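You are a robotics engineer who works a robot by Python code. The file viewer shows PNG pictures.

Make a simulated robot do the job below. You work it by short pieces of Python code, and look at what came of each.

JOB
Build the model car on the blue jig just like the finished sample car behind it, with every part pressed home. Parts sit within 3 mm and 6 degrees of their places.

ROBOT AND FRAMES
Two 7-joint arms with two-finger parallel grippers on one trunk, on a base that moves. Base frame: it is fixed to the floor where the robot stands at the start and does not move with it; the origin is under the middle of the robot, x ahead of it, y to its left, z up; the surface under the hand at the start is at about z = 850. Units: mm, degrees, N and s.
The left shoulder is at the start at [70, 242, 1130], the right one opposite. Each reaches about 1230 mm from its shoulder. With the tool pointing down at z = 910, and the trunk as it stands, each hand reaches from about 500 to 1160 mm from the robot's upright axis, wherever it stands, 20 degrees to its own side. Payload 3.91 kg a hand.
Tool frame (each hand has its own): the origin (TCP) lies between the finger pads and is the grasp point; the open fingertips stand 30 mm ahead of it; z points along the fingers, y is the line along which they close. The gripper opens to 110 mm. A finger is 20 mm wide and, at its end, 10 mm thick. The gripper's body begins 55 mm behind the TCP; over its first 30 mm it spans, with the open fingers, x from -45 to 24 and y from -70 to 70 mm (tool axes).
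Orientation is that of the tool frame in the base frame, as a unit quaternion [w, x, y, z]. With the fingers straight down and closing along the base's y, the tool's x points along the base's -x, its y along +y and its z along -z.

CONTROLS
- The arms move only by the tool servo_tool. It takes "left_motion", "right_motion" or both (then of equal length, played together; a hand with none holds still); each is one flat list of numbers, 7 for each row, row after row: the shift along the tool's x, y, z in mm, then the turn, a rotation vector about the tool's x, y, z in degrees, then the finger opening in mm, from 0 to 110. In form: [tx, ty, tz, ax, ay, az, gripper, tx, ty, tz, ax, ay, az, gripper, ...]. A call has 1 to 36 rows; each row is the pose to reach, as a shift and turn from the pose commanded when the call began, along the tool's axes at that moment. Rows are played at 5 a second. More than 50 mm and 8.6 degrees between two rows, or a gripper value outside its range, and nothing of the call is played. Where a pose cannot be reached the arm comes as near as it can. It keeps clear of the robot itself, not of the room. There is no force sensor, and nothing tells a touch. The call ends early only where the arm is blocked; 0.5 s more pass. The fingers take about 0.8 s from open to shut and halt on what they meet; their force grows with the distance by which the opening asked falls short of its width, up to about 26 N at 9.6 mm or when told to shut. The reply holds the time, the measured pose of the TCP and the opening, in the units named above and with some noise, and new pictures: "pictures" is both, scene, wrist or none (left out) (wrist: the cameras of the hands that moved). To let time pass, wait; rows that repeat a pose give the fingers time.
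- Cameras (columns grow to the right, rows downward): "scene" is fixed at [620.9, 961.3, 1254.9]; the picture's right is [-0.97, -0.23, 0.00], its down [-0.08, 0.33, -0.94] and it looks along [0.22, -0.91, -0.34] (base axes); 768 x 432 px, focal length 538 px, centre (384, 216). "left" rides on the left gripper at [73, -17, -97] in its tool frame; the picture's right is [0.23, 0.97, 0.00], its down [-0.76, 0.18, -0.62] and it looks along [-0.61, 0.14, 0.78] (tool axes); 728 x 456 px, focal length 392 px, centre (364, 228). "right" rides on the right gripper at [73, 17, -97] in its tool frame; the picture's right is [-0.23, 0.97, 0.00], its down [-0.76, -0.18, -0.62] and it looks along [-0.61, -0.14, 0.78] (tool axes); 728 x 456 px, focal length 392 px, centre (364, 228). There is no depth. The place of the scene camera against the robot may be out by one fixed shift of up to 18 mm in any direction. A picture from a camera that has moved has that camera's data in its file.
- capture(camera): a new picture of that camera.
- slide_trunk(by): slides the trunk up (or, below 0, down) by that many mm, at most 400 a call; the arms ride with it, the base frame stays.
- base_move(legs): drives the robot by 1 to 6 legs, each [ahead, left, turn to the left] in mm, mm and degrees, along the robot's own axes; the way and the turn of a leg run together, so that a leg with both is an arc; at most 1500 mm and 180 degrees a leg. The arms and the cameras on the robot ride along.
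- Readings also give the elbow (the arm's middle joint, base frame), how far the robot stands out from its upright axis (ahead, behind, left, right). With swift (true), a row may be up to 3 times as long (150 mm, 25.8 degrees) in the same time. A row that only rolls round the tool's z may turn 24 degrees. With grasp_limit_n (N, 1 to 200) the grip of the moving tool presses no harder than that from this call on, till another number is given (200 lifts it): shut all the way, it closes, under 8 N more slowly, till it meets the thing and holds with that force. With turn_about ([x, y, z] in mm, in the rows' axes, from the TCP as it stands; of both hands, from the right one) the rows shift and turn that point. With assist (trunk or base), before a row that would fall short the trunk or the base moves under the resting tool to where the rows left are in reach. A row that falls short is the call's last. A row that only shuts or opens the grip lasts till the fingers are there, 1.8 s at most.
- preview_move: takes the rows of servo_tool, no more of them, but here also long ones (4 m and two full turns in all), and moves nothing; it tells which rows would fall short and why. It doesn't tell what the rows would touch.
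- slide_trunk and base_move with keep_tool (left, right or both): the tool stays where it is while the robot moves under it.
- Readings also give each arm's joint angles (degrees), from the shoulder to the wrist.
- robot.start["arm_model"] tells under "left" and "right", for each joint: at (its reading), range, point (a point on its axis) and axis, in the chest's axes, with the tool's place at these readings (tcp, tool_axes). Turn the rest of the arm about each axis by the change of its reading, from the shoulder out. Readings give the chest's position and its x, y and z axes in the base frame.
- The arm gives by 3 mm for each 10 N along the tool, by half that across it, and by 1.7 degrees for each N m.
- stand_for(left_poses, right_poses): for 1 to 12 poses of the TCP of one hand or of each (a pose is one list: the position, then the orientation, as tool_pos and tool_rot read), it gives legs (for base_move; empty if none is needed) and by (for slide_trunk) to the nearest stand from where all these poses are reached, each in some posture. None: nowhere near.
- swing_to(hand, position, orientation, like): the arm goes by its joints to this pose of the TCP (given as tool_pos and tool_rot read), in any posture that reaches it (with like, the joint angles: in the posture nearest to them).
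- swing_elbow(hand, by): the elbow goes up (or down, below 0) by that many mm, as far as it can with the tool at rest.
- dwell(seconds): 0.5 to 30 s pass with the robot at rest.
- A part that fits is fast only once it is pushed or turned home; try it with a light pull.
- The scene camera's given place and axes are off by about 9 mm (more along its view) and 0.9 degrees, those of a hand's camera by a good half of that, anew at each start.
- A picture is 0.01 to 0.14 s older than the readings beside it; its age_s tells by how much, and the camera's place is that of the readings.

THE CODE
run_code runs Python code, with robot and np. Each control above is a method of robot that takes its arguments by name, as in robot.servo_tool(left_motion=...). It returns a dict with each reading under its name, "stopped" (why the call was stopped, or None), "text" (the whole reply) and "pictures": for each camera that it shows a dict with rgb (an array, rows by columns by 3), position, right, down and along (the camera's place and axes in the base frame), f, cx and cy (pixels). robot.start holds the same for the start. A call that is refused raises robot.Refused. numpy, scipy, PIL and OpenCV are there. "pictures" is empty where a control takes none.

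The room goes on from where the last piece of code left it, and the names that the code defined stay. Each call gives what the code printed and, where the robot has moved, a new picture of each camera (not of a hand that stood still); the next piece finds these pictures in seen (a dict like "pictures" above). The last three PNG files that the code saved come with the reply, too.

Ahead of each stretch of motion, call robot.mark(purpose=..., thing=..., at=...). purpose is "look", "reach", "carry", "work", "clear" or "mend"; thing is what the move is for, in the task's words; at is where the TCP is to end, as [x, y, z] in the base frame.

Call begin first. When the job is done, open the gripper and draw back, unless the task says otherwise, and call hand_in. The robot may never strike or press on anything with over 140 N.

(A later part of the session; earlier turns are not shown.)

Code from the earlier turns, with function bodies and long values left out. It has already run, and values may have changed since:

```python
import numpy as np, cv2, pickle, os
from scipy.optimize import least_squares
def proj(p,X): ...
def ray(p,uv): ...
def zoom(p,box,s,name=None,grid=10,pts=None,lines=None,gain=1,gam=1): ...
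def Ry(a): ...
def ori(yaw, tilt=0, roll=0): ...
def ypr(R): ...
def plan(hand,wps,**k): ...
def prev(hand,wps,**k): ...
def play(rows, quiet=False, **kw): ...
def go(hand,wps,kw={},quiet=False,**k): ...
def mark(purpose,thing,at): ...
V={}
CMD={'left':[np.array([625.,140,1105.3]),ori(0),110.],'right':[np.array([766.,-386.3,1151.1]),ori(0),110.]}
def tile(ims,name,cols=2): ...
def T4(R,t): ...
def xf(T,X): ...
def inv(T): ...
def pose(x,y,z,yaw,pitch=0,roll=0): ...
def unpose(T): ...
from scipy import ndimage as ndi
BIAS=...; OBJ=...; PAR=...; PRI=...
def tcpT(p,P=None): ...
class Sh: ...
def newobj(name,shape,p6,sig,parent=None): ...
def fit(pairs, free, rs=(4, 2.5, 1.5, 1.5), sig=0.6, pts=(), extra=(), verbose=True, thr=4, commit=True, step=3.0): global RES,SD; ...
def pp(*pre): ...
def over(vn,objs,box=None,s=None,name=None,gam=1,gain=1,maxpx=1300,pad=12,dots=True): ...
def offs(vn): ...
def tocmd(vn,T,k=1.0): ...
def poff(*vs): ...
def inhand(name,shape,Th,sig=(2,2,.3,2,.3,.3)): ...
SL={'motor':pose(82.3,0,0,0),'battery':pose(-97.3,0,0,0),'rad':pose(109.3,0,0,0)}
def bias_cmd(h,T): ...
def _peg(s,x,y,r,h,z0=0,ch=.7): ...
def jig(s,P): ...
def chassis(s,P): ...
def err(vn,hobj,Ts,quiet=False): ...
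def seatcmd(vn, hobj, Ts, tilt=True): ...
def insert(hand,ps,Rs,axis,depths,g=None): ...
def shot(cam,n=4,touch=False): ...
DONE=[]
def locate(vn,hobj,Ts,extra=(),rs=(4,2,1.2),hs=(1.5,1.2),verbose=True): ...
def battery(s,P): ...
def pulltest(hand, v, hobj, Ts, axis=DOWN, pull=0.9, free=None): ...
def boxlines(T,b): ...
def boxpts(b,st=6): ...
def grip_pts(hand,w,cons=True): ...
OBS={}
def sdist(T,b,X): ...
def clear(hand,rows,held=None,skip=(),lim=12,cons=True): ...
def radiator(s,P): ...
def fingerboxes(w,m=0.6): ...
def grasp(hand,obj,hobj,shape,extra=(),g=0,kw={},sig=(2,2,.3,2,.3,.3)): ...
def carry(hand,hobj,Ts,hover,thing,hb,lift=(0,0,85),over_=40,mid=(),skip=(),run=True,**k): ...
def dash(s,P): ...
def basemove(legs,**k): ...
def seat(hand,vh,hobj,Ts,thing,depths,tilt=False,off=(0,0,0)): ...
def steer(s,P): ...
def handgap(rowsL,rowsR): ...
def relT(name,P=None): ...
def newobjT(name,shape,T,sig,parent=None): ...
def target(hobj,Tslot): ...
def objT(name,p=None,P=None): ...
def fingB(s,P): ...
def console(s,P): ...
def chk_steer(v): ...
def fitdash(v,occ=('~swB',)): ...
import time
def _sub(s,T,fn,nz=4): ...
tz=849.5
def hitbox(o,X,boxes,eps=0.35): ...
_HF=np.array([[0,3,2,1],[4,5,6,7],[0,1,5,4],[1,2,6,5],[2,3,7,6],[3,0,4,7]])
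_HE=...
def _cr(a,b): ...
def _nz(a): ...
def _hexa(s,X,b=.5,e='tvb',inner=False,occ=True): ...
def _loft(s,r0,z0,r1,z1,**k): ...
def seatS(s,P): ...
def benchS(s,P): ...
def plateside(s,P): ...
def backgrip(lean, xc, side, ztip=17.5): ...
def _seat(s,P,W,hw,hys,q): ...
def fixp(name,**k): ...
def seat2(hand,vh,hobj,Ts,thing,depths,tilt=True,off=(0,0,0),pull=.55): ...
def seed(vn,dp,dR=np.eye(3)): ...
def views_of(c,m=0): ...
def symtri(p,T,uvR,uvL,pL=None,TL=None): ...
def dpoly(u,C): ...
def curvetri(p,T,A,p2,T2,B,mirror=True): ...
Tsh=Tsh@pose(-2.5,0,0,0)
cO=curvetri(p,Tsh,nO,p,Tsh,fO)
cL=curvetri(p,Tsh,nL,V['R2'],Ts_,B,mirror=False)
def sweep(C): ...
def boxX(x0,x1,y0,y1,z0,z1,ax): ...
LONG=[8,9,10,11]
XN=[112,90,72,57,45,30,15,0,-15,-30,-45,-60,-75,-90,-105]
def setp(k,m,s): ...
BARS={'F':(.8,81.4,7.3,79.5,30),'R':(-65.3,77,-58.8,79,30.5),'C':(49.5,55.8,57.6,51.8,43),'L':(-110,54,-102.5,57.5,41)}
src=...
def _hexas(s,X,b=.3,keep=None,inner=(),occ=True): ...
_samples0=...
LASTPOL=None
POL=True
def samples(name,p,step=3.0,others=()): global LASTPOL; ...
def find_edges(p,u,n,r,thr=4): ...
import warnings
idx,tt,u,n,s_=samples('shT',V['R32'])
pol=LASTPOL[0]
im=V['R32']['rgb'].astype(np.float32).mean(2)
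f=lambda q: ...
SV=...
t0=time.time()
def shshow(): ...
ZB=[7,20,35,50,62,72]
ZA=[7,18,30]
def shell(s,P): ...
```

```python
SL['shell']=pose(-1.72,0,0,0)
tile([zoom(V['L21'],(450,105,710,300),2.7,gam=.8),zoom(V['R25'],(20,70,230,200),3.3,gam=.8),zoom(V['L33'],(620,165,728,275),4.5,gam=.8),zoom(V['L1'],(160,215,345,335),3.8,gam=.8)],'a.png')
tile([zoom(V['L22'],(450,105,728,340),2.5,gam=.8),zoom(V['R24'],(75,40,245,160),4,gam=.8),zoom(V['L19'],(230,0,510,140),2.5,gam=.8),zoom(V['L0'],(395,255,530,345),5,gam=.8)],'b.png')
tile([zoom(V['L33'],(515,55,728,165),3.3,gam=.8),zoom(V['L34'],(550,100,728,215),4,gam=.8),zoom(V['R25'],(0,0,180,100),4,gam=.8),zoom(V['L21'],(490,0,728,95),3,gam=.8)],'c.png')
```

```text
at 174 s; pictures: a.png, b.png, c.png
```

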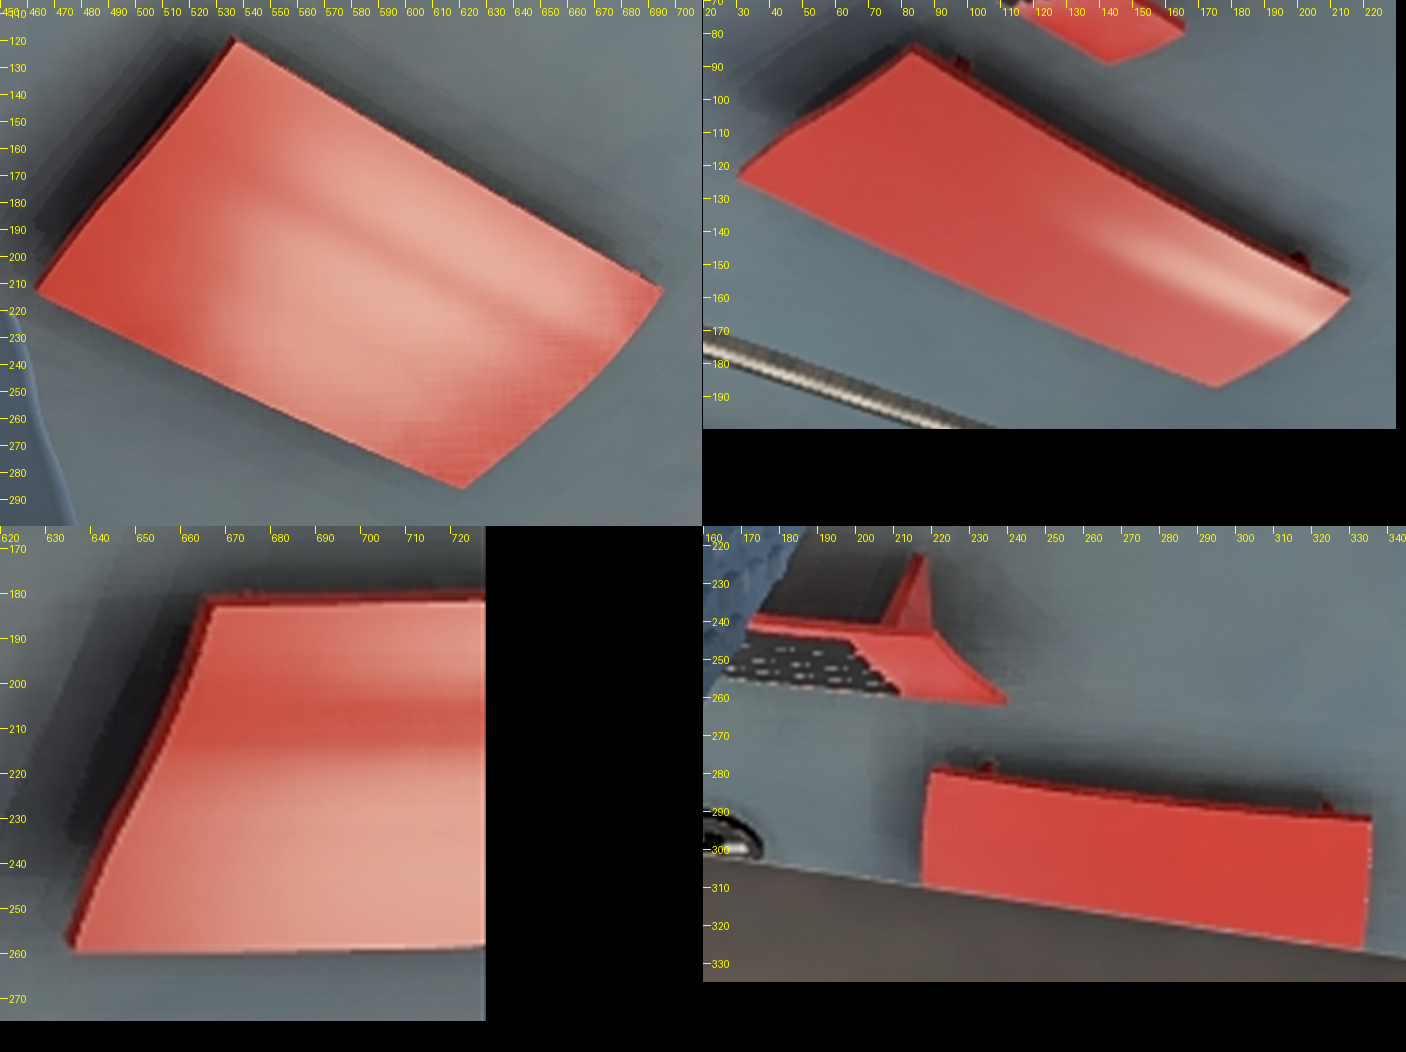

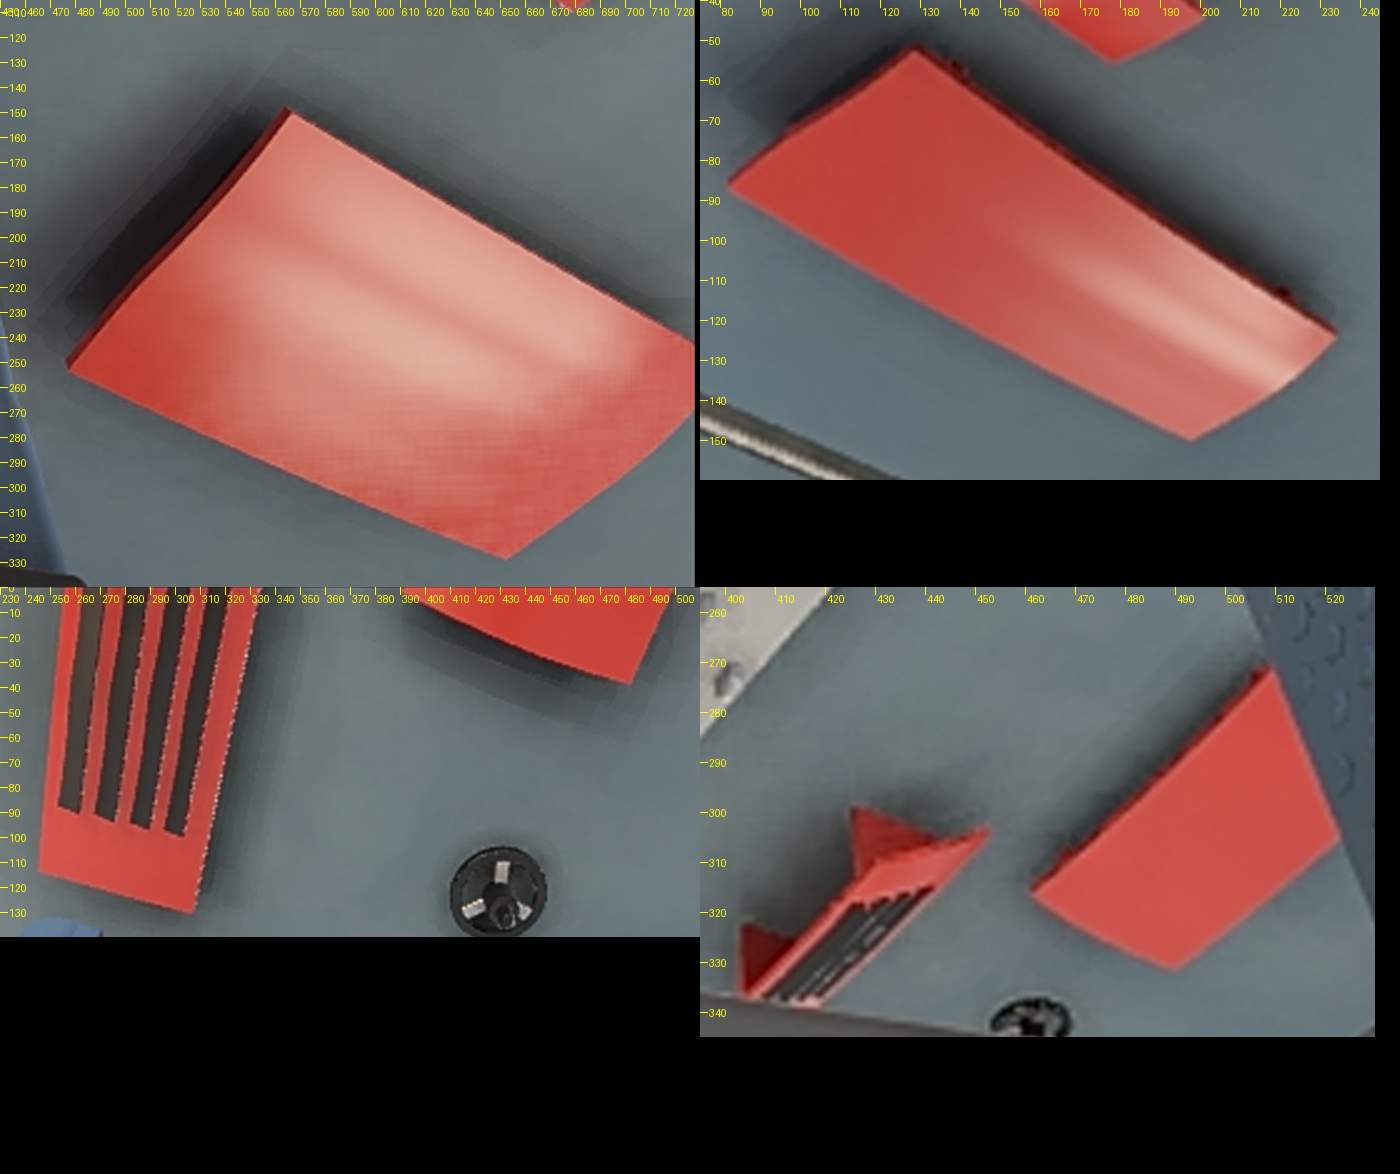

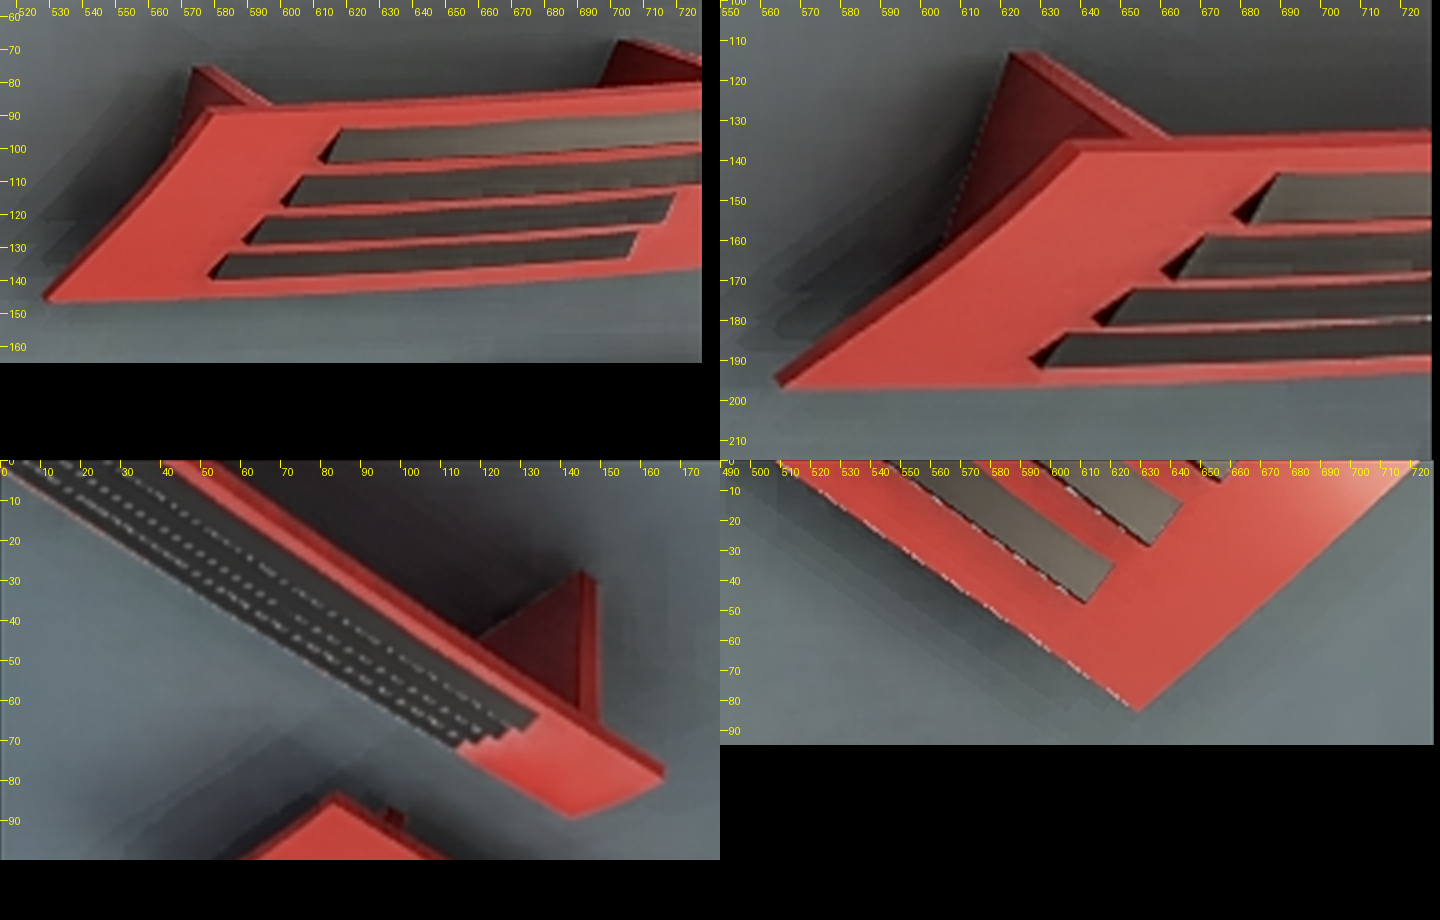

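```python
def mtri(obs,T=np.eye(4)):
    A=np.zeros((3,3));b=np.zeros(3)
    for n,uv in obs:
        o,d=ray(V[n],np.array(uv,float)); d=d/np.linalg.norm(d); M=np.eye(3)-np.outer(d,d); A+=M;b+=M@o
    s=least_squares(lambda X:np.concatenate([proj(V[n],X)-uv for n,uv in obs]),np.linalg.solve(A,b),loss='soft_l1')
    return xf(inv(T),s.x),np.round(np.abs(s.fun).reshape(-1,2).max(1),1)
HC={'A':[('L21',(537,120)),('R25',(84,85.5)),('L33',(667.5,182.5)),('L22',(566,150)),('L1',(220.5,280)),('L0',(461,315.5))],
'B':[('L21',(463.5,213)),('R25',(30,123.5)),('L33',(636.5,259.5)),('L22',(477.5,253)),('L19',(481,38)),('L0',(490,331.5)),('S9',(229.7,327.5))],
'C':[('L21',(696,212.5)),('R25',(216,160)),('L1',(335.5,292.5)),('S9',(315,332.5))],
'D':[('L21',(621.5,286)),('R25',(175,187)),('L22',(652,328.5)),('L1',(333.5,326)),('S9',(294.5,348.5))]}
LC={'HA':[('L33',(578.5,90)),('L34',(640,138)),('L19',(245,113)),('S9',(246,274.3))],'LA':[('L33',(529,146.5)),('L34',(565,197)),('L19',(307,130)),('S9',(227.7,293))],
'HC':[('R25',(166,80)),('L1',(220.5,243)),('S9',(287,286))],'LC':[('R25',(143,89.5)),('L1',(240,261)),('L21',(629,83)),('S9',(279,307)),('L0',(453,303))],
'ribA':[('L33',(573,75.5)),('L34',(622.5,113)),('L0',(403,322.5))],'ribC':[('L33',(703,67)),('R25',(149,30)),('L1',(218.5,222.5)),('L0',(425,299))]}
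W={}
for D in(HC,LC):
    for k,o in D.items(): W[k],e=mtri(o); print(k,np.round(W[k]-[0,0,tz],1),e)
for a,b in(('A','C'),('B','D'),('A','B'),('C','D'),('HA','HC'),('LA','LC'),('HA','LA'),('ribA','ribC')):
    d=W[b]-W[a]; print(a,b,np.round(np.linalg.norm(d[:2]),1),np.round(np.degrees(np.arctan2(d[1],d[0])),1),np.round(d[2],1))
for k,o in {'hood FR':[('R1',(373,97.5)),('R2',(131.5,179)),('R3',(247,20))],'hood RR':[('R1',(445,139)),('R2',(226,175.5))],'hood RL':[('R1',(348,225)),('R2',(277.5,244)),('R3',(390,194))],'hood FL':[('R1',(290,197)),('R3',(309,199))],
  'roof FR':[('R1',(514,229)),('R2',(375.5,230))],'roof FL':[('R1',(435.5,273)),('R2',(377.5,269))],'louvre FL':[('R1',(489,284)),('R2',(476,252)),('R3',(692,149))]}.items():
    X,e=mtri(o,objT('sam')); print(k,np.round(X,1),e)
tile([zoom(V['R2'],(120,160,300,255),7.5,gam=.9),zoom(V['R2'],(365,170,555,280),7.1,gam=.9)],'a.png',cols=1)
zoom(V['S9'],(232,125,362,205),10,'b.png')
```

```text
A [937.3 349.3   7.8] [0.5 2.6 0.9 0.3 0.6 0.3]
B [952.1 395.4  15.8] [0.2 1.6 0.8 0.3 1.4 0.9 1.1]
C [840.6 373.5   8.9] [0.1 0.7 0.5 0.2]
D [849.4 422.4  14.8] [0.5 1.2 0.5 6.6 0.2]
HA [989.8 272.6  28.6] [0.9 0.2 0.7 0.6]
LA [1006.4  302.8   11.5] [0.4 0.3 0.5 0.9]
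HC [912.7 293.4  28.9] [0.9 2.4 0.5]
LC [912.8 327.   11. ] [2.9 0.5 0.4 0.7 0.7]
ribA [981.  279.8  -1.3] [0.4 0.3 0.2]
ribC [924.  295.   -1.4] [2.8 3.6 0.3 0.9]
A C 99.7 165.9 1.1
B D 106.3 165.3 -1.0
A B 48.4 72.1 8.0
C D 49.7 79.9 5.8
HA HC 79.9 164.9 0.3
LA LC 96.6 165.5 -0.5
HA LA 34.4 61.3 -17.1
ribA ribC 59.0 165.0 -0.2
hood FR [117.2 -48.4  42.8] [2.7 0.7 1.5]
hood RR [ 67.6 -52.2  50.1] [0.2 0.1]
hood RL [68.  51.5 50.2] [0.5 0.6 0.3]
hood FL [116.6  49.5  43.3] [0.2 0.2]
roof FR [ -2.4 -36.8  82.4] [0.3 0.2]
roof FL [-2.6 37.2 81.9] [0.1 0.1]
louvre FL [-70.1  39.2  77.5] [0.1 1.4 0.5]
at 174 s; pictures: a.png, b.png
```

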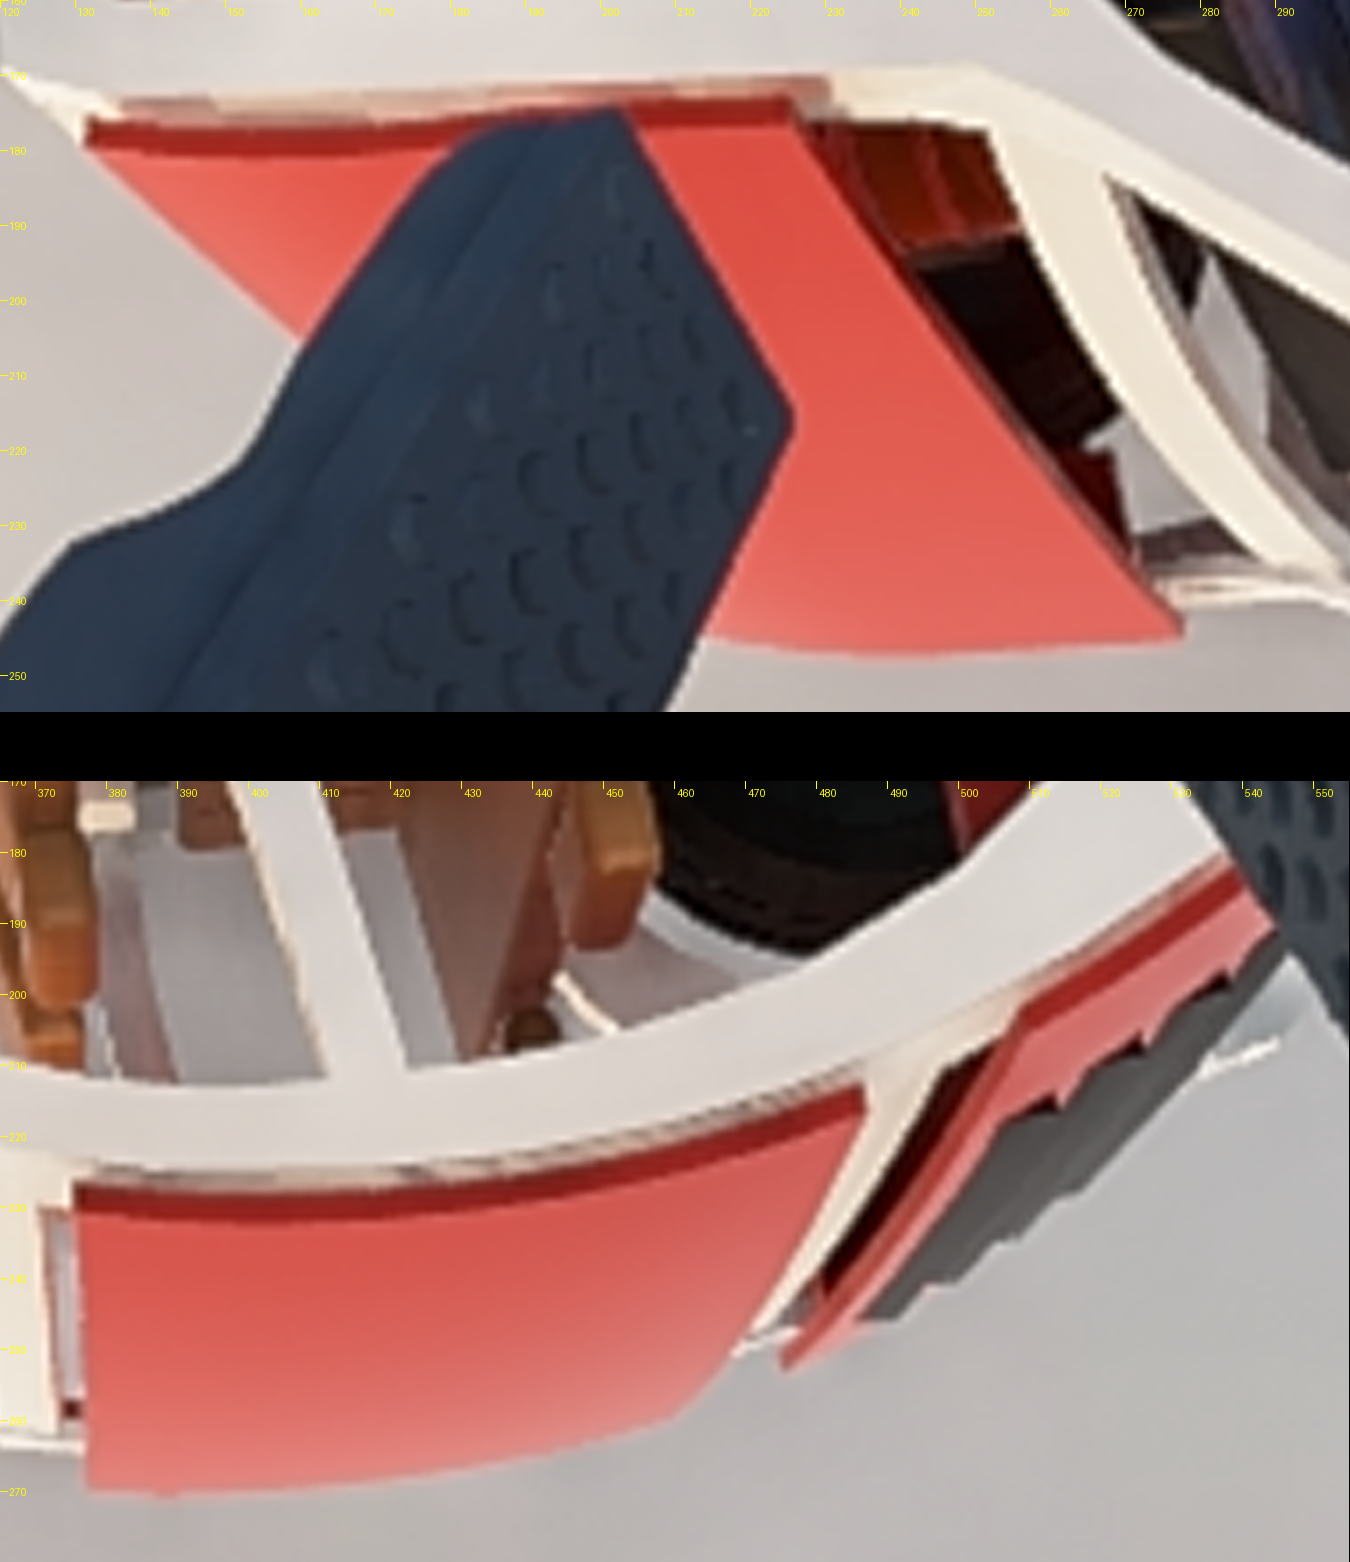

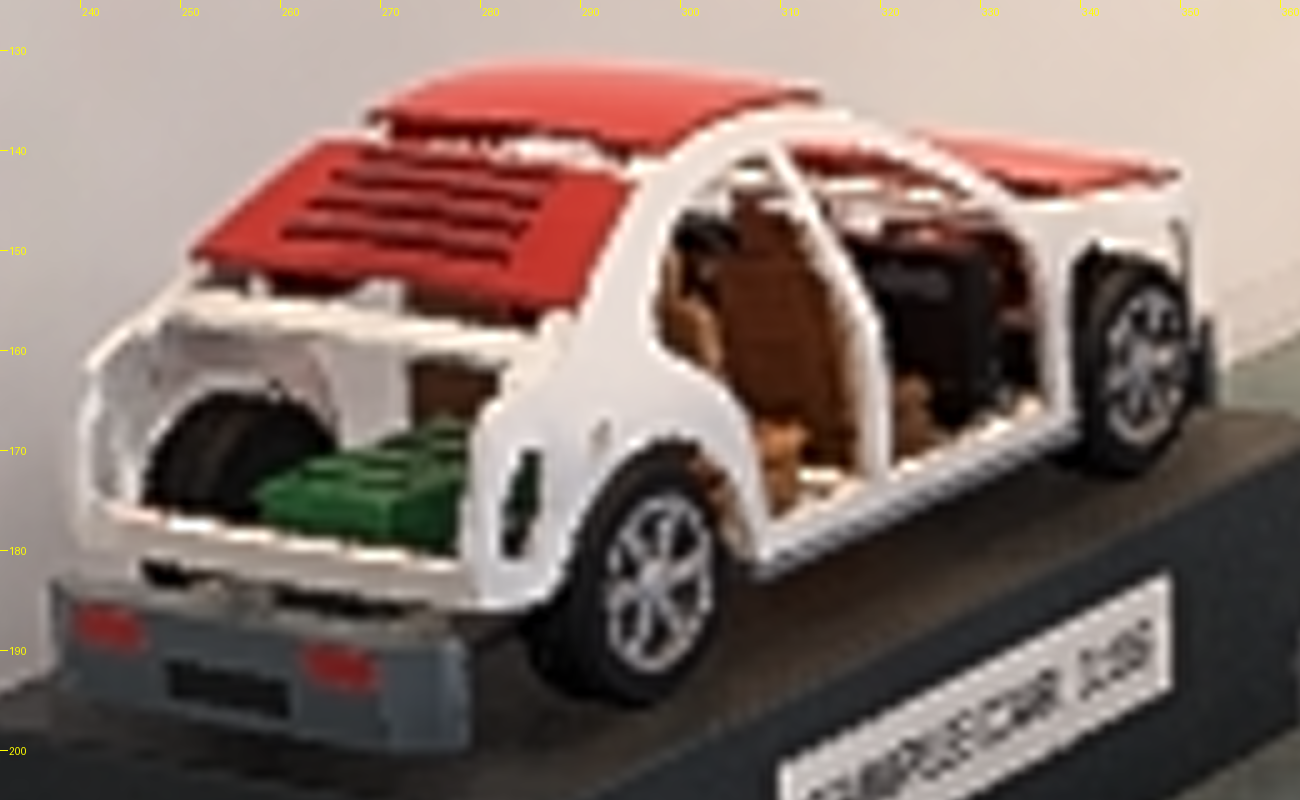

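```python
def mkpanel(q,L,ws,zs,cr,rib):
    setp(q+'L',L,1.5); setp(q+'t',2.2,.5); setp(q+'c0',cr,1.5); setp(q+'c1',cr,1.5); setp(q+'bf',0,.3); setp(q+'br',0,.3)
    for i,(w,z) in enumerate(zip(ws,zs)): setp(q+'w%d'%i,w,1.2); setp(q+'z%d'%i,z,1.5)
    for k,x in zip(('ry','rt','r0','r1'),rib): setp(q+k,x,2 if k!='rt' else .7)
    n=len(ws)
    def shape(s,P):
        oc=P is PAR; L=P[q+'L']; t=P[q+'t']; w=[P[q+'w%d'%i] for i in range(n)]; z=[P[q+'z%d'%i] for i in range(n)]; xs=np.linspace(-L/2,L/2,n); c=np.linspace(P[q+'c0'],P[q+'c1'],n)
        Z=lambda i,u: z[i]+c[i]*(1-u*u)
        X=[]
        for sg in(1,-1): X.append(sweep([[(xs[i],sg*w[i]*.9,Z(i,.9)-t),(xs[i],sg*w[i],z[i]-t),(xs[i],sg*w[i],z[i]),(xs[i],sg*w[i]*.9,Z(i,.9))] for i in range(n)]))
        for i,j,bk in((0,1,'br'),(n-1,n-2,'bf')):
            C=[]
            for u in np.linspace(-1,1,7):
                a=np.array([xs[i]+P[q+bk]*(1-u*u),u*w[i],Z(i,u)]); b=a+.3*(np.array([xs[j],u*w[j],Z(j,u)])-a); d=np.array([0,0,t]); C.append([b-d,a-d,a,b])
            X.append(sweep(C))
        s.hexas(np.concatenate(X),b=.1,keep=[8,9],inner=[9],occ=False)
        if oc:
            us=np.linspace(-1,1,5)
            s.hexas(np.concatenate([sweep([[(xs[i],a*w[i],Z(i,a)-t-.2),(xs[i],b*w[i],Z(i,b)-t-.2),(xs[i],b*w[i],Z(i,b)),(xs[i],a*w[i],Z(i,a))] for i in range(n)]) for a,b in zip(us,us[1:])]),keep=[])
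    return shape
hoodS=mkpanel('hd.',49,[52.8,52.6,52,51,49.7],[15.3,14.2,13,11,8.3],1.5,(43,3,-20,20))
louvS=mkpanel('lv.',33.5,[48.3,44,40],[11.2,20.6,28.8],1.5,(29.5,3,-12,12))
roofS=mkpanel('rf.',57,[38.3,36.6,35.9,36,37],[10,12.7,14,13.8,12.2],1.5,(28,3,-22,22))
c=np.mean([W[k] for k in 'ABCD'],0); newobj('hdT',hoodS,[c[0],c[1],tz,-104.4,0,0],[2,2,.1,2,.3,.05])
c=np.mean([W[k] for k in ('HA','HC','LA','LC')],0); newobj('lvT',louvS,[c[0],c[1],tz,-104.7,0,0],[2,2,.1,2,.3,.05])
sg=[2,.05,2,.02,.02,.02]
newobj('hdS',hoodS,[92.4,0,34.8,0,0,0],sg,'sam'); newobj('lvS',louvS,[-86.8,0,48.7,0,0,0],sg,'sam'); newobj('rfS',roofS,[-31,0,70,0,0,0],sg,'sam')
RED=(1,-.5,-.5)
for o in('hdT','lvT','hdS','lvS','rfS'): OBJ[o]['pol']=RED; OBJ[o]['fat']=0
fixp('shS',x=(-1.72,.1))
PS=['hdS','lvS','rfS']; IN=['~srS','~slS','~beS','~daS','~coS']
SM={'R1':['shS']+PS+IN,'R2':['shS','plS']+PS+IN,'R3':['shS']+PS+IN}
fit({k:[o if o not in PS else '~'+o for o in x] for k,x in SM.items()},['v_R1.','v_R2.','v_R3.'],rs=(3,2,1.5),step=5); pp('v_R1.','v_R2.','v_R3.')
PT={n:['hdT','lvT'] for n in('L21','L22','L33','L34','L19','L1','L0','R24','R25','S9')}
al={**PT,**{k:[o if o in PS else '~'+o.lstrip('~') for o in x] for k,x in SM.items()}}
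fit(al,['hd.','lv.','rf.','hdT.','lvT.','hdS.','lvS.','rfS.','v_L1.','v_L0.','v_R24.','v_R25.','v_L21.','v_L22.'],rs=(4,3,2,1.5),step=4); pp('hd.','lv.','rf.','hdT.','lvT.','hdS.','lvS.','rfS.')
tile([over('L21',['hdT'],(450,105,710,300),s=2.7),over('R25',['hdT','lvT'],(0,0,230,200),s=2.7),over('L33',['hdT','lvT'],(515,55,728,275),s=2.7),over('S9',['hdT','lvT'],(215,260,330,365),s=5.5)],'a.png')
over('R2',PS+['~shS'],(110,160,560,290),name='b.png'); tile([over('R1',PS+['~shS'],(270,80,600,300),s=3),over('R3',PS+['~shS'],(220,0,728,210),s=2.2)],'c.png',cols=1)
```

```text
R1/shS 206/255 0.18 | R2/shS 335/371 0.22 | R2/plS 42/42 0.06 | R3/shS 233/238 0.22
v_R1. x=0.24(0.20) y=-0.16(0.23) z=0.57(0.27) a=0.04(0.07) b=-0.01(0.07) c=0.01(0.06)
v_R2. x=-0.02(0.13) y=-0.82(0.12) z=0.16(0.10) a=0.09(0.04) b=-0.09(0.06) c=-0.04(0.05)
v_R3. x=-0.18(0.12) y=0.04(0.11) z=-0.19(0.13) a=0.20(0.06) b=0.10(0.06) c=0.02(0.06)
L21/hdT 182/182 0.22 | L21/lvT 92/92 0.14 | L22/hdT 196/196 0.16 | L22/lvT 98/98 0.10 | L33/hdT 77/77 0.26 | L33/lvT 138/138 0.17 | L34/hdT 44/44 0.26 | L34/lvT 113/114 0.27 | L19/hdT 29/29 0.34 | L19/lvT 90/90 0.12 | L1/hdT 56/56 0.19 | L1/lvT 40/40 0.39 | L0/hdT 25/25 0.16 | L0/lvT 18/20 0.42 | R24/hdT 90/97 0.15 | R24/lvT 46/49 0.28 | R25/hdT 121/122 0.17 | R25/lvT 99/99 0.15 | S9/hdT 35/38 0.61 | S9/lvT 29/30 0.60 | R1/hdS 115/119 0.33 | R1/lvS 36/38 0.30 | R1/rfS 67/69 0.40 | R2/hdS 68/71 0.24 | R2/lvS 39/45 0.52 | R2/rfS 81/84 0.27 | R3/hdS 153/154 0.40 | R3/lvS 53/58 0.18 | R3/rfS 75/76 0.07
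hd. L=49.06(0.09) t=2.37(0.05) c0=1.67(0.13) c1=1.69(0.16) bf=-0.01(0.08) br=-0.23(0.09) w0=52.12(0.10) z0=15.55(0.15) w1=52.68(0.08) z1=14.53(0.15) w2=52.22(0.08) z2=14.04(0.14) w3=51.16(0.07) z3=12.75(0.14) w4=49.79(0.09) z4=9.08(0.15) ry=43.00(2.00) rt=3.00(0.70) r0=-20.00(2.00) r1=20.00(2.00)
lv. L=34.22(0.13) t=0.14(0.05) c0=1.81(0.14) c1=1.41(0.15) bf=-0.13(0.12) br=0.01(0.07) w0=47.85(0.11) z0=11.96(0.16) w1=44.27(0.08) z1=20.16(0.15) w2=39.96(0.11) z2=27.81(0.16) ry=29.50(2.00) rt=3.00(0.70) r0=-12.00(2.00) r1=12.00(2.00)
rf. L=57.75(0.25) t=0.18(0.08) c0=1.98(0.39) c1=1.30(0.30) bf=-0.08(0.17) br=-0.02(0.26) w0=38.30(0.28) z0=10.67(0.66) w1=37.39(0.55) z1=13.52(0.67) w2=36.90(0.50) z2=14.33(0.67) w3=37.34(0.45) z3=13.69(0.67) w4=36.36(0.43) z4=10.53(0.66) ry=28.00(2.00) rt=3.00(0.70) r0=-22.00(2.00) r1=22.00(2.00)
hdT. x=896.24(0.07) y=384.85(0.09) z=849.52(0.10) a=-104.26(0.07) b=0.38(0.15) c=-0.04(0.04)
lvT. x=955.73(0.07) y=298.35(0.09) z=849.49(0.10) a=-104.59(0.05) b=-0.38(0.20) c=0.00(0.04)
hdS. x=92.46(0.05) y=-0.02(0.04) z=34.93(0.13) a=-0.00(0.02) b=-0.00(0.02) c=-0.02(0.02)
lvS. x=-86.32(0.14) y=0.01(0.05) z=50.29(0.16) a=0.00(0.02) b=0.00(0.02) c=0.01(0.02)
rfS. x=-31.04(0.12) y=0.01(0.05) z=70.08(0.64) a=0.00(0.02) b=0.00(0.02) c=0.01(0.02)
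at 174 s; pictures: a.png, b.png, c.png
```

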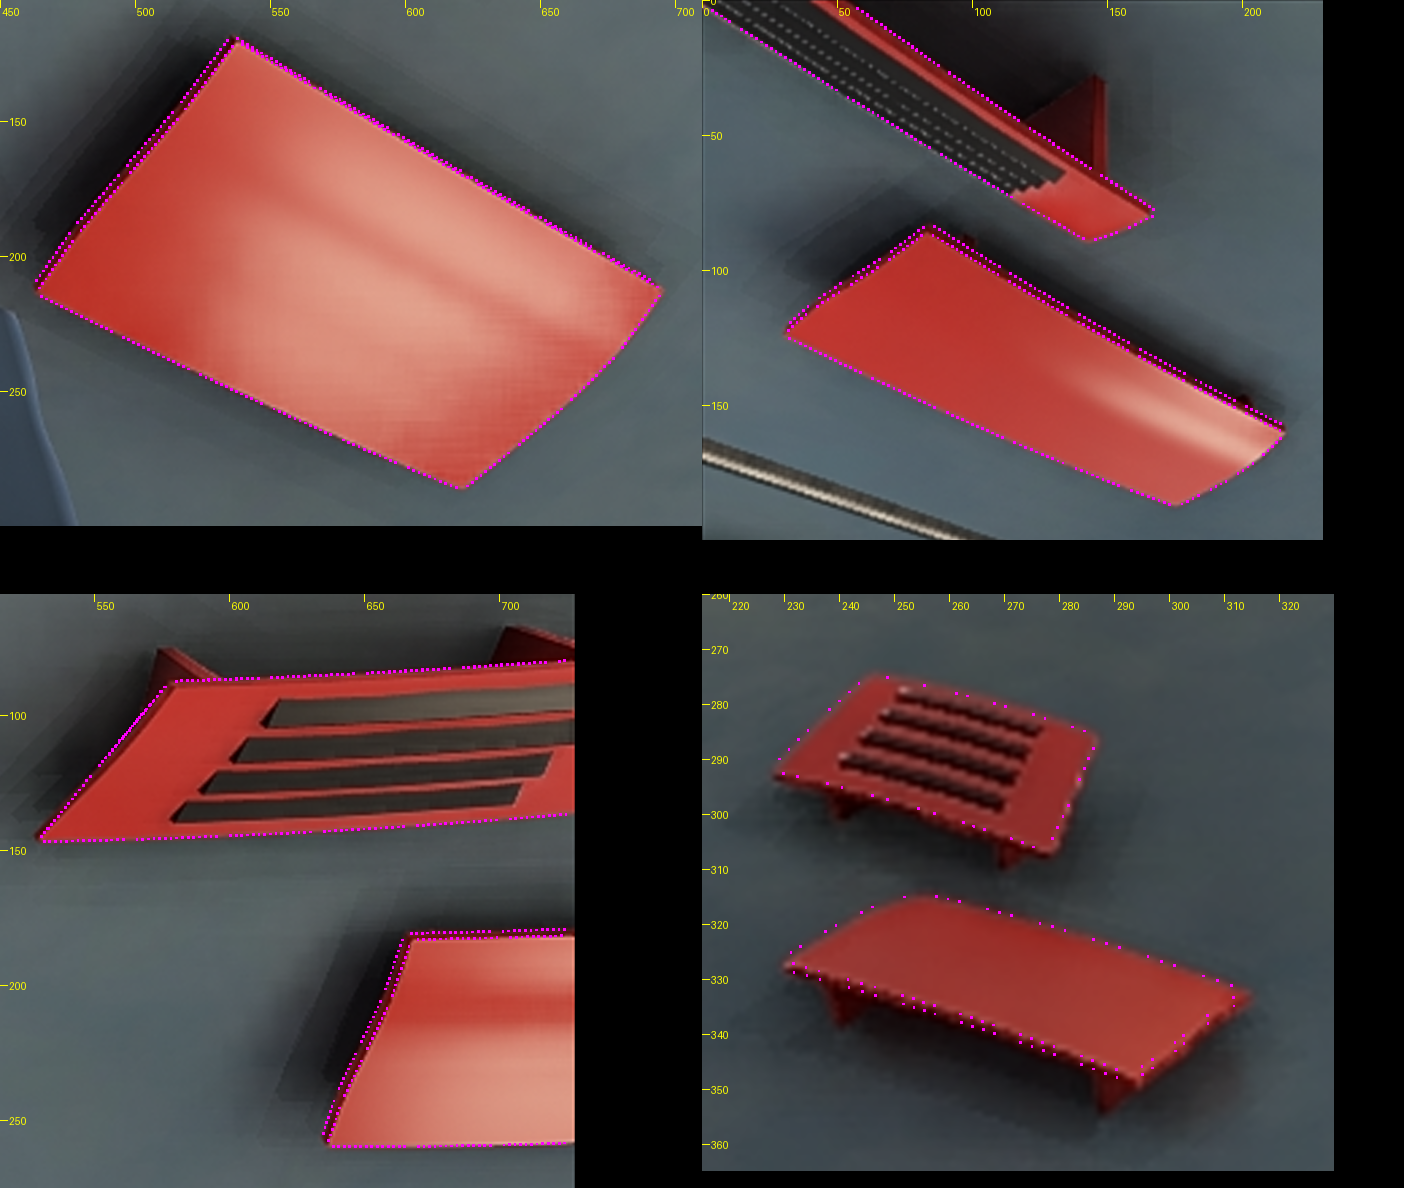

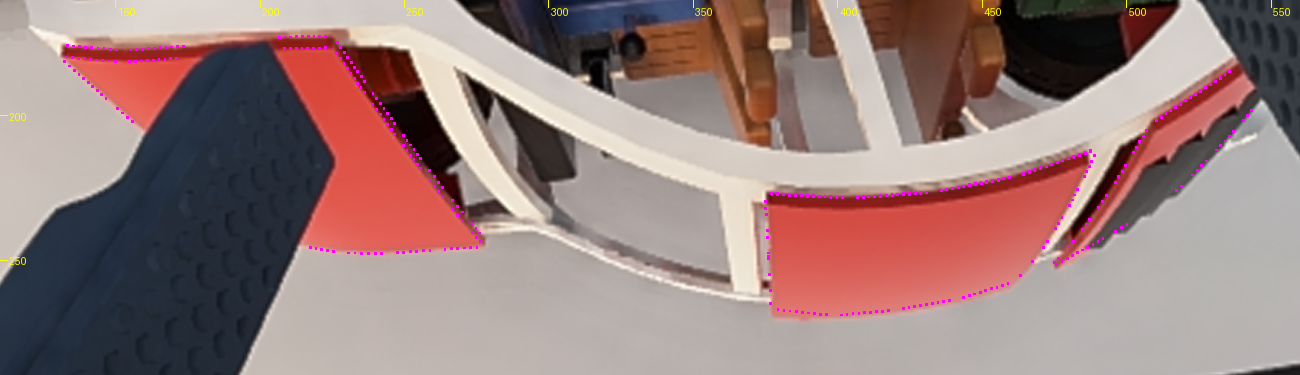

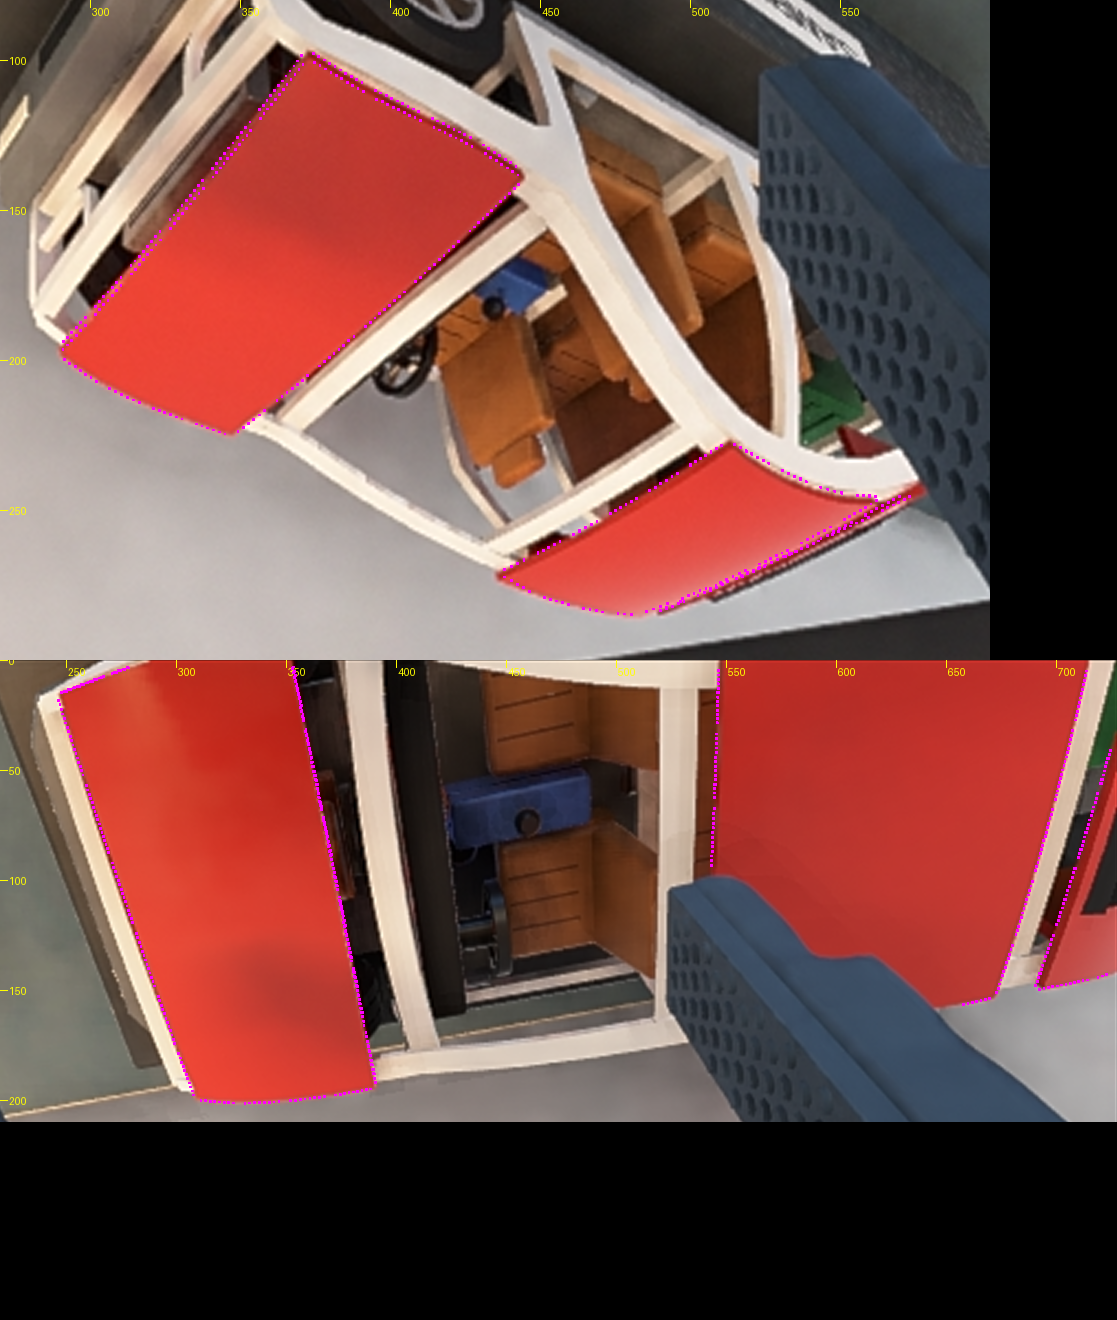

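```python
p0,R0,g0=CMD['left']; a0=R0[:,2]
mark('clear','front seat',p0-a0*75)
play({'left':[(p0-[0,0,1.1],R0,14.5),(p0-[0,0,1.1],R0,14.5)]},quiet=True)
vn=shot('left',5); dp,dR=offs('L57'); seed(vn,np.array([dp[0],dp[1],-1.7]),dR)
newobj('slC',seatS,[11.5,24,0,0,0,0],[1,1,1,1,1,.3],'car')
fit({vn:['car','jig','~slC']+['~'+o for o in DONE]},['v_'+vn+'.'],rs=(3,2,1.2)); poff(vn)
fit({vn:['slC']},['slC.'],rs=(3,1.5,1.2)); pp('slC.')
DONE.append('slC'); OBS['car'][1].extend([(-3.7,27.3,8,40,0,16),(-8,4.3,8,40,16,58)])
def edgegrip(q,n,side,under=.8):
    # grip a panel by its front and rear edges; fingertips end 'under' mm below the plate's lower edge
    L=PAR[q+'L']; a=np.array([-L/2,0,PAR[q+'z0']+PAR[q+'c0']]); b=np.array([L/2,0,PAR[q+'z%d'%(n-1)]+PAR[q+'c1']])
    sl=np.degrees(np.arctan2(a[2]-b[2],L)); R=Ry(sl)@ori(side); tip=(a+b)/2+R[:,2]*(2.4+under)
    return T4(R,tip-R[:,2]*30),np.linalg.norm(a-b),sl
GH,wH,sl=edgegrip('hd.',5,90); print(wH,sl)
BIAS['left']=np.array([-1.8,.7,-.3])
pg,Rg=bias_cmd('left',objT('hdT')@GH); ax=Rg[:,2]; print(np.round(pg,1),ypr(Rg))
w=[(p0-a0*80,R0,18,35),(pg-ax*45+[-20,-60,50],Rg,66),(pg-ax*45,Rg,66,30)]
print(prev('left',w,blend=30)); c=clear('left',plan('left',w,blend=30)[3:],lim=25,cons=False)
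print(min(handgap(plan('left',w,blend=30),[tuple(CMD['right'])]*40)))
```

```text
L58/car 303/318 0.18 | L58/jig 58/59 0.37
L58 true-cmd [-1.87  0.2  -1.08] [ 0.38  0.18 -0.34]
L58/slC 81/85 0.08
slC. x=11.61(0.21) y=23.77(0.19) z=0.24(0.44) a=-0.28(0.25) b=-0.20(0.10) c=-0.12(0.25)
49.48368775563564 7.481122473762562
[897.1 380.5 890.4] [-14.25981451  -0.03941367   7.86193916]
(29, 'left hand would fall short: row 20, 21, 22, 23, 24, 25, 26, 27, 28, 29 (row 20: joint 6, 7 at its end (1 is at the shoulder); short by 13.0 mm and 7.0 degrees; another posture of the arm reaches the last pose; with assist the robot looks for a place from which the rows are in reach)')
clearance (26 rows): {}
96.7
at 174 s; pictures: scene, left
```

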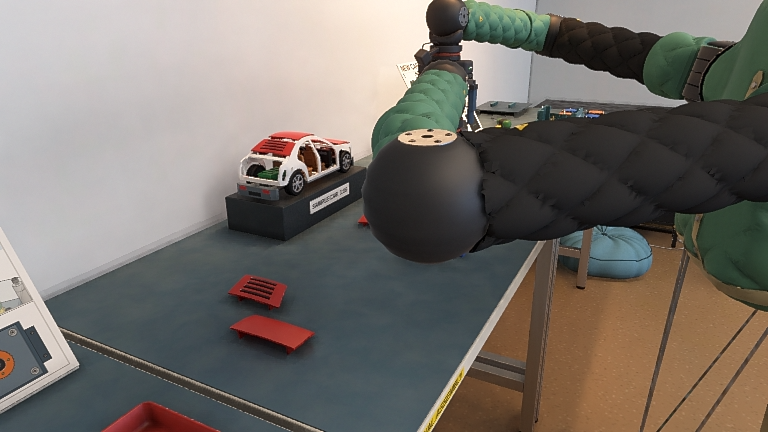

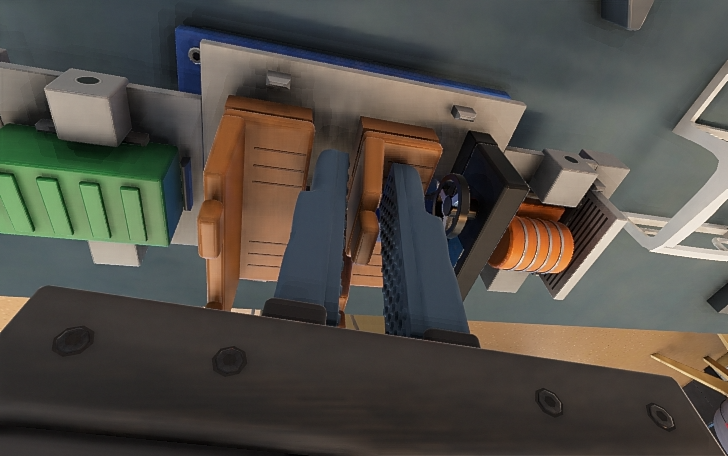

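```python
GH,wH,sl=edgegrip('hd.',5,-90)
pg,Rg=bias_cmd('left',objT('hdT')@GH); ax=Rg[:,2]; print(np.round(pg,1),ypr(Rg))
w=[(p0-a0*80,R0,18,35),(pg-ax*45+[-20,-60,50],Rg,66),(pg-ax*45,Rg,66,30)]
pv=prev('left',w,blend=30); print(pv); c=clear('left',plan('left',w,blend=30)[3:],lim=25,cons=False)
assert 'every' in pv[1]
mark('reach','hood',pg); go('left',w,blend=30)
vHood=shot('left',5); print(vHood)
```

```text
[897.1 380.5 890.4] [ 1.65740185e+02  3.94136703e-02 -7.86193916e+00]
(14, 'every row is in reach')
clearance (11 rows): {}
left at [894.7 377.7 935.2] ypr [ 1.656e+02 -5.000e-02 -7.860e+00] w 65.4 | meas-cmd [-0.96  3.17  0.27] [-0.02 -0.08 -0.14] q [89.2, 58.7, -89.1, 104.8, -97.5, 94.2, 31.5]
L59
at 178 s; pictures: scene, left
```

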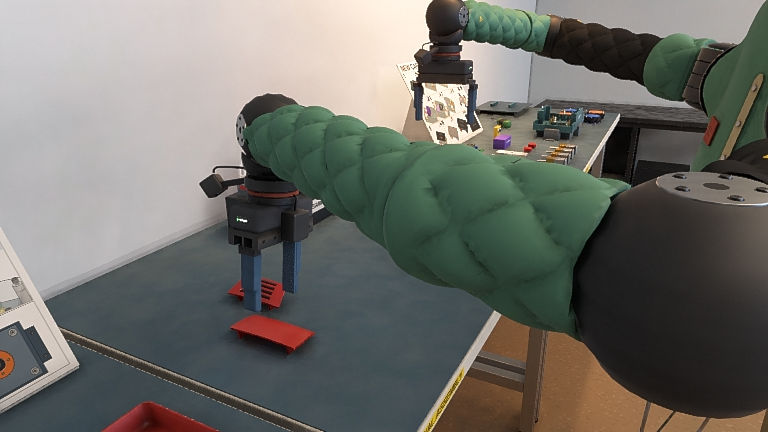

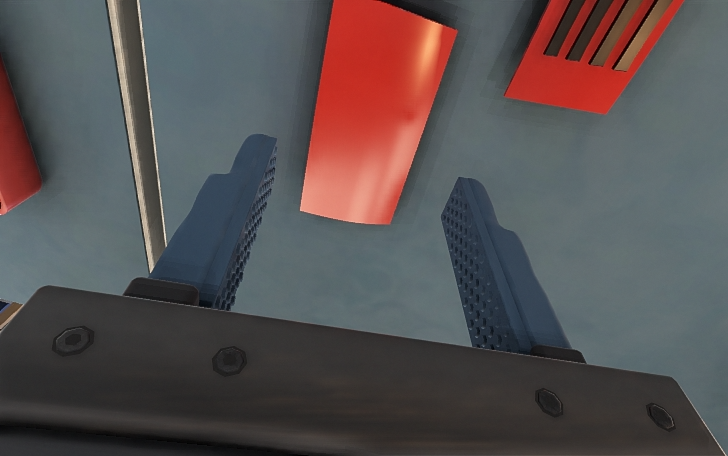

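```python
Gsh=T4(ori(90),np.array([-29.2,0,96.]))
pg,Rg=tocmd('R32',objT('shT')@Gsh); Rg=(objT('shT')@Gsh)[:3,:3]; poff('R32'); print(np.round(pg,1),ypr(Rg))
w=[(pg+[0,0,40],Rg,94),(pg,Rg,90,22)]
pv=prev('right',w,blend=20); print(pv); assert 'every' in pv[1]
mark('reach','body shell',pg); go('right',w,blend=20)
v0=shot('right',5); fit({v0:['shT']},['v_'+v0+'.'],rs=(5,3,2,1.2),step=4); poff(v0); print(np.round(unpose(inv(objT('shT'))@tcpT(V[v0])),2))
over(v0,['shT'],(0,0,728,400),name='a.png')
```

```text
R32 true-cmd [-1.68  0.21  0.46] [ 0.08  0.34 -0.39]
[ 767.5 -286.6  944.7] [-1.04277404e+02 -5.49432919e-03  4.45281459e-03]
(5, 'every row is in reach')
right at [ 765.9 -285.5  945.3] ypr [-1.0479e+02 -3.0000e-02 -4.1000e-01] w 90.0 | meas-cmd [-1.64  1.11  0.62] [ 0.13  0.4  -0.52] q [93.1, 62.0, -93.2, 122.5, -89.0, 88.6, -14.8]
R33/shT 768/985 0.26
R33 true-cmd [-1.26  1.63  0.74] [ 0.19  0.23 -0.45]
[-2.9260e+01 -1.4800e+00  9.6280e+01 -9.0450e+01 -1.3000e-01 -1.7972e+02]
at 180 s; pictures: scene, right, a.png
```

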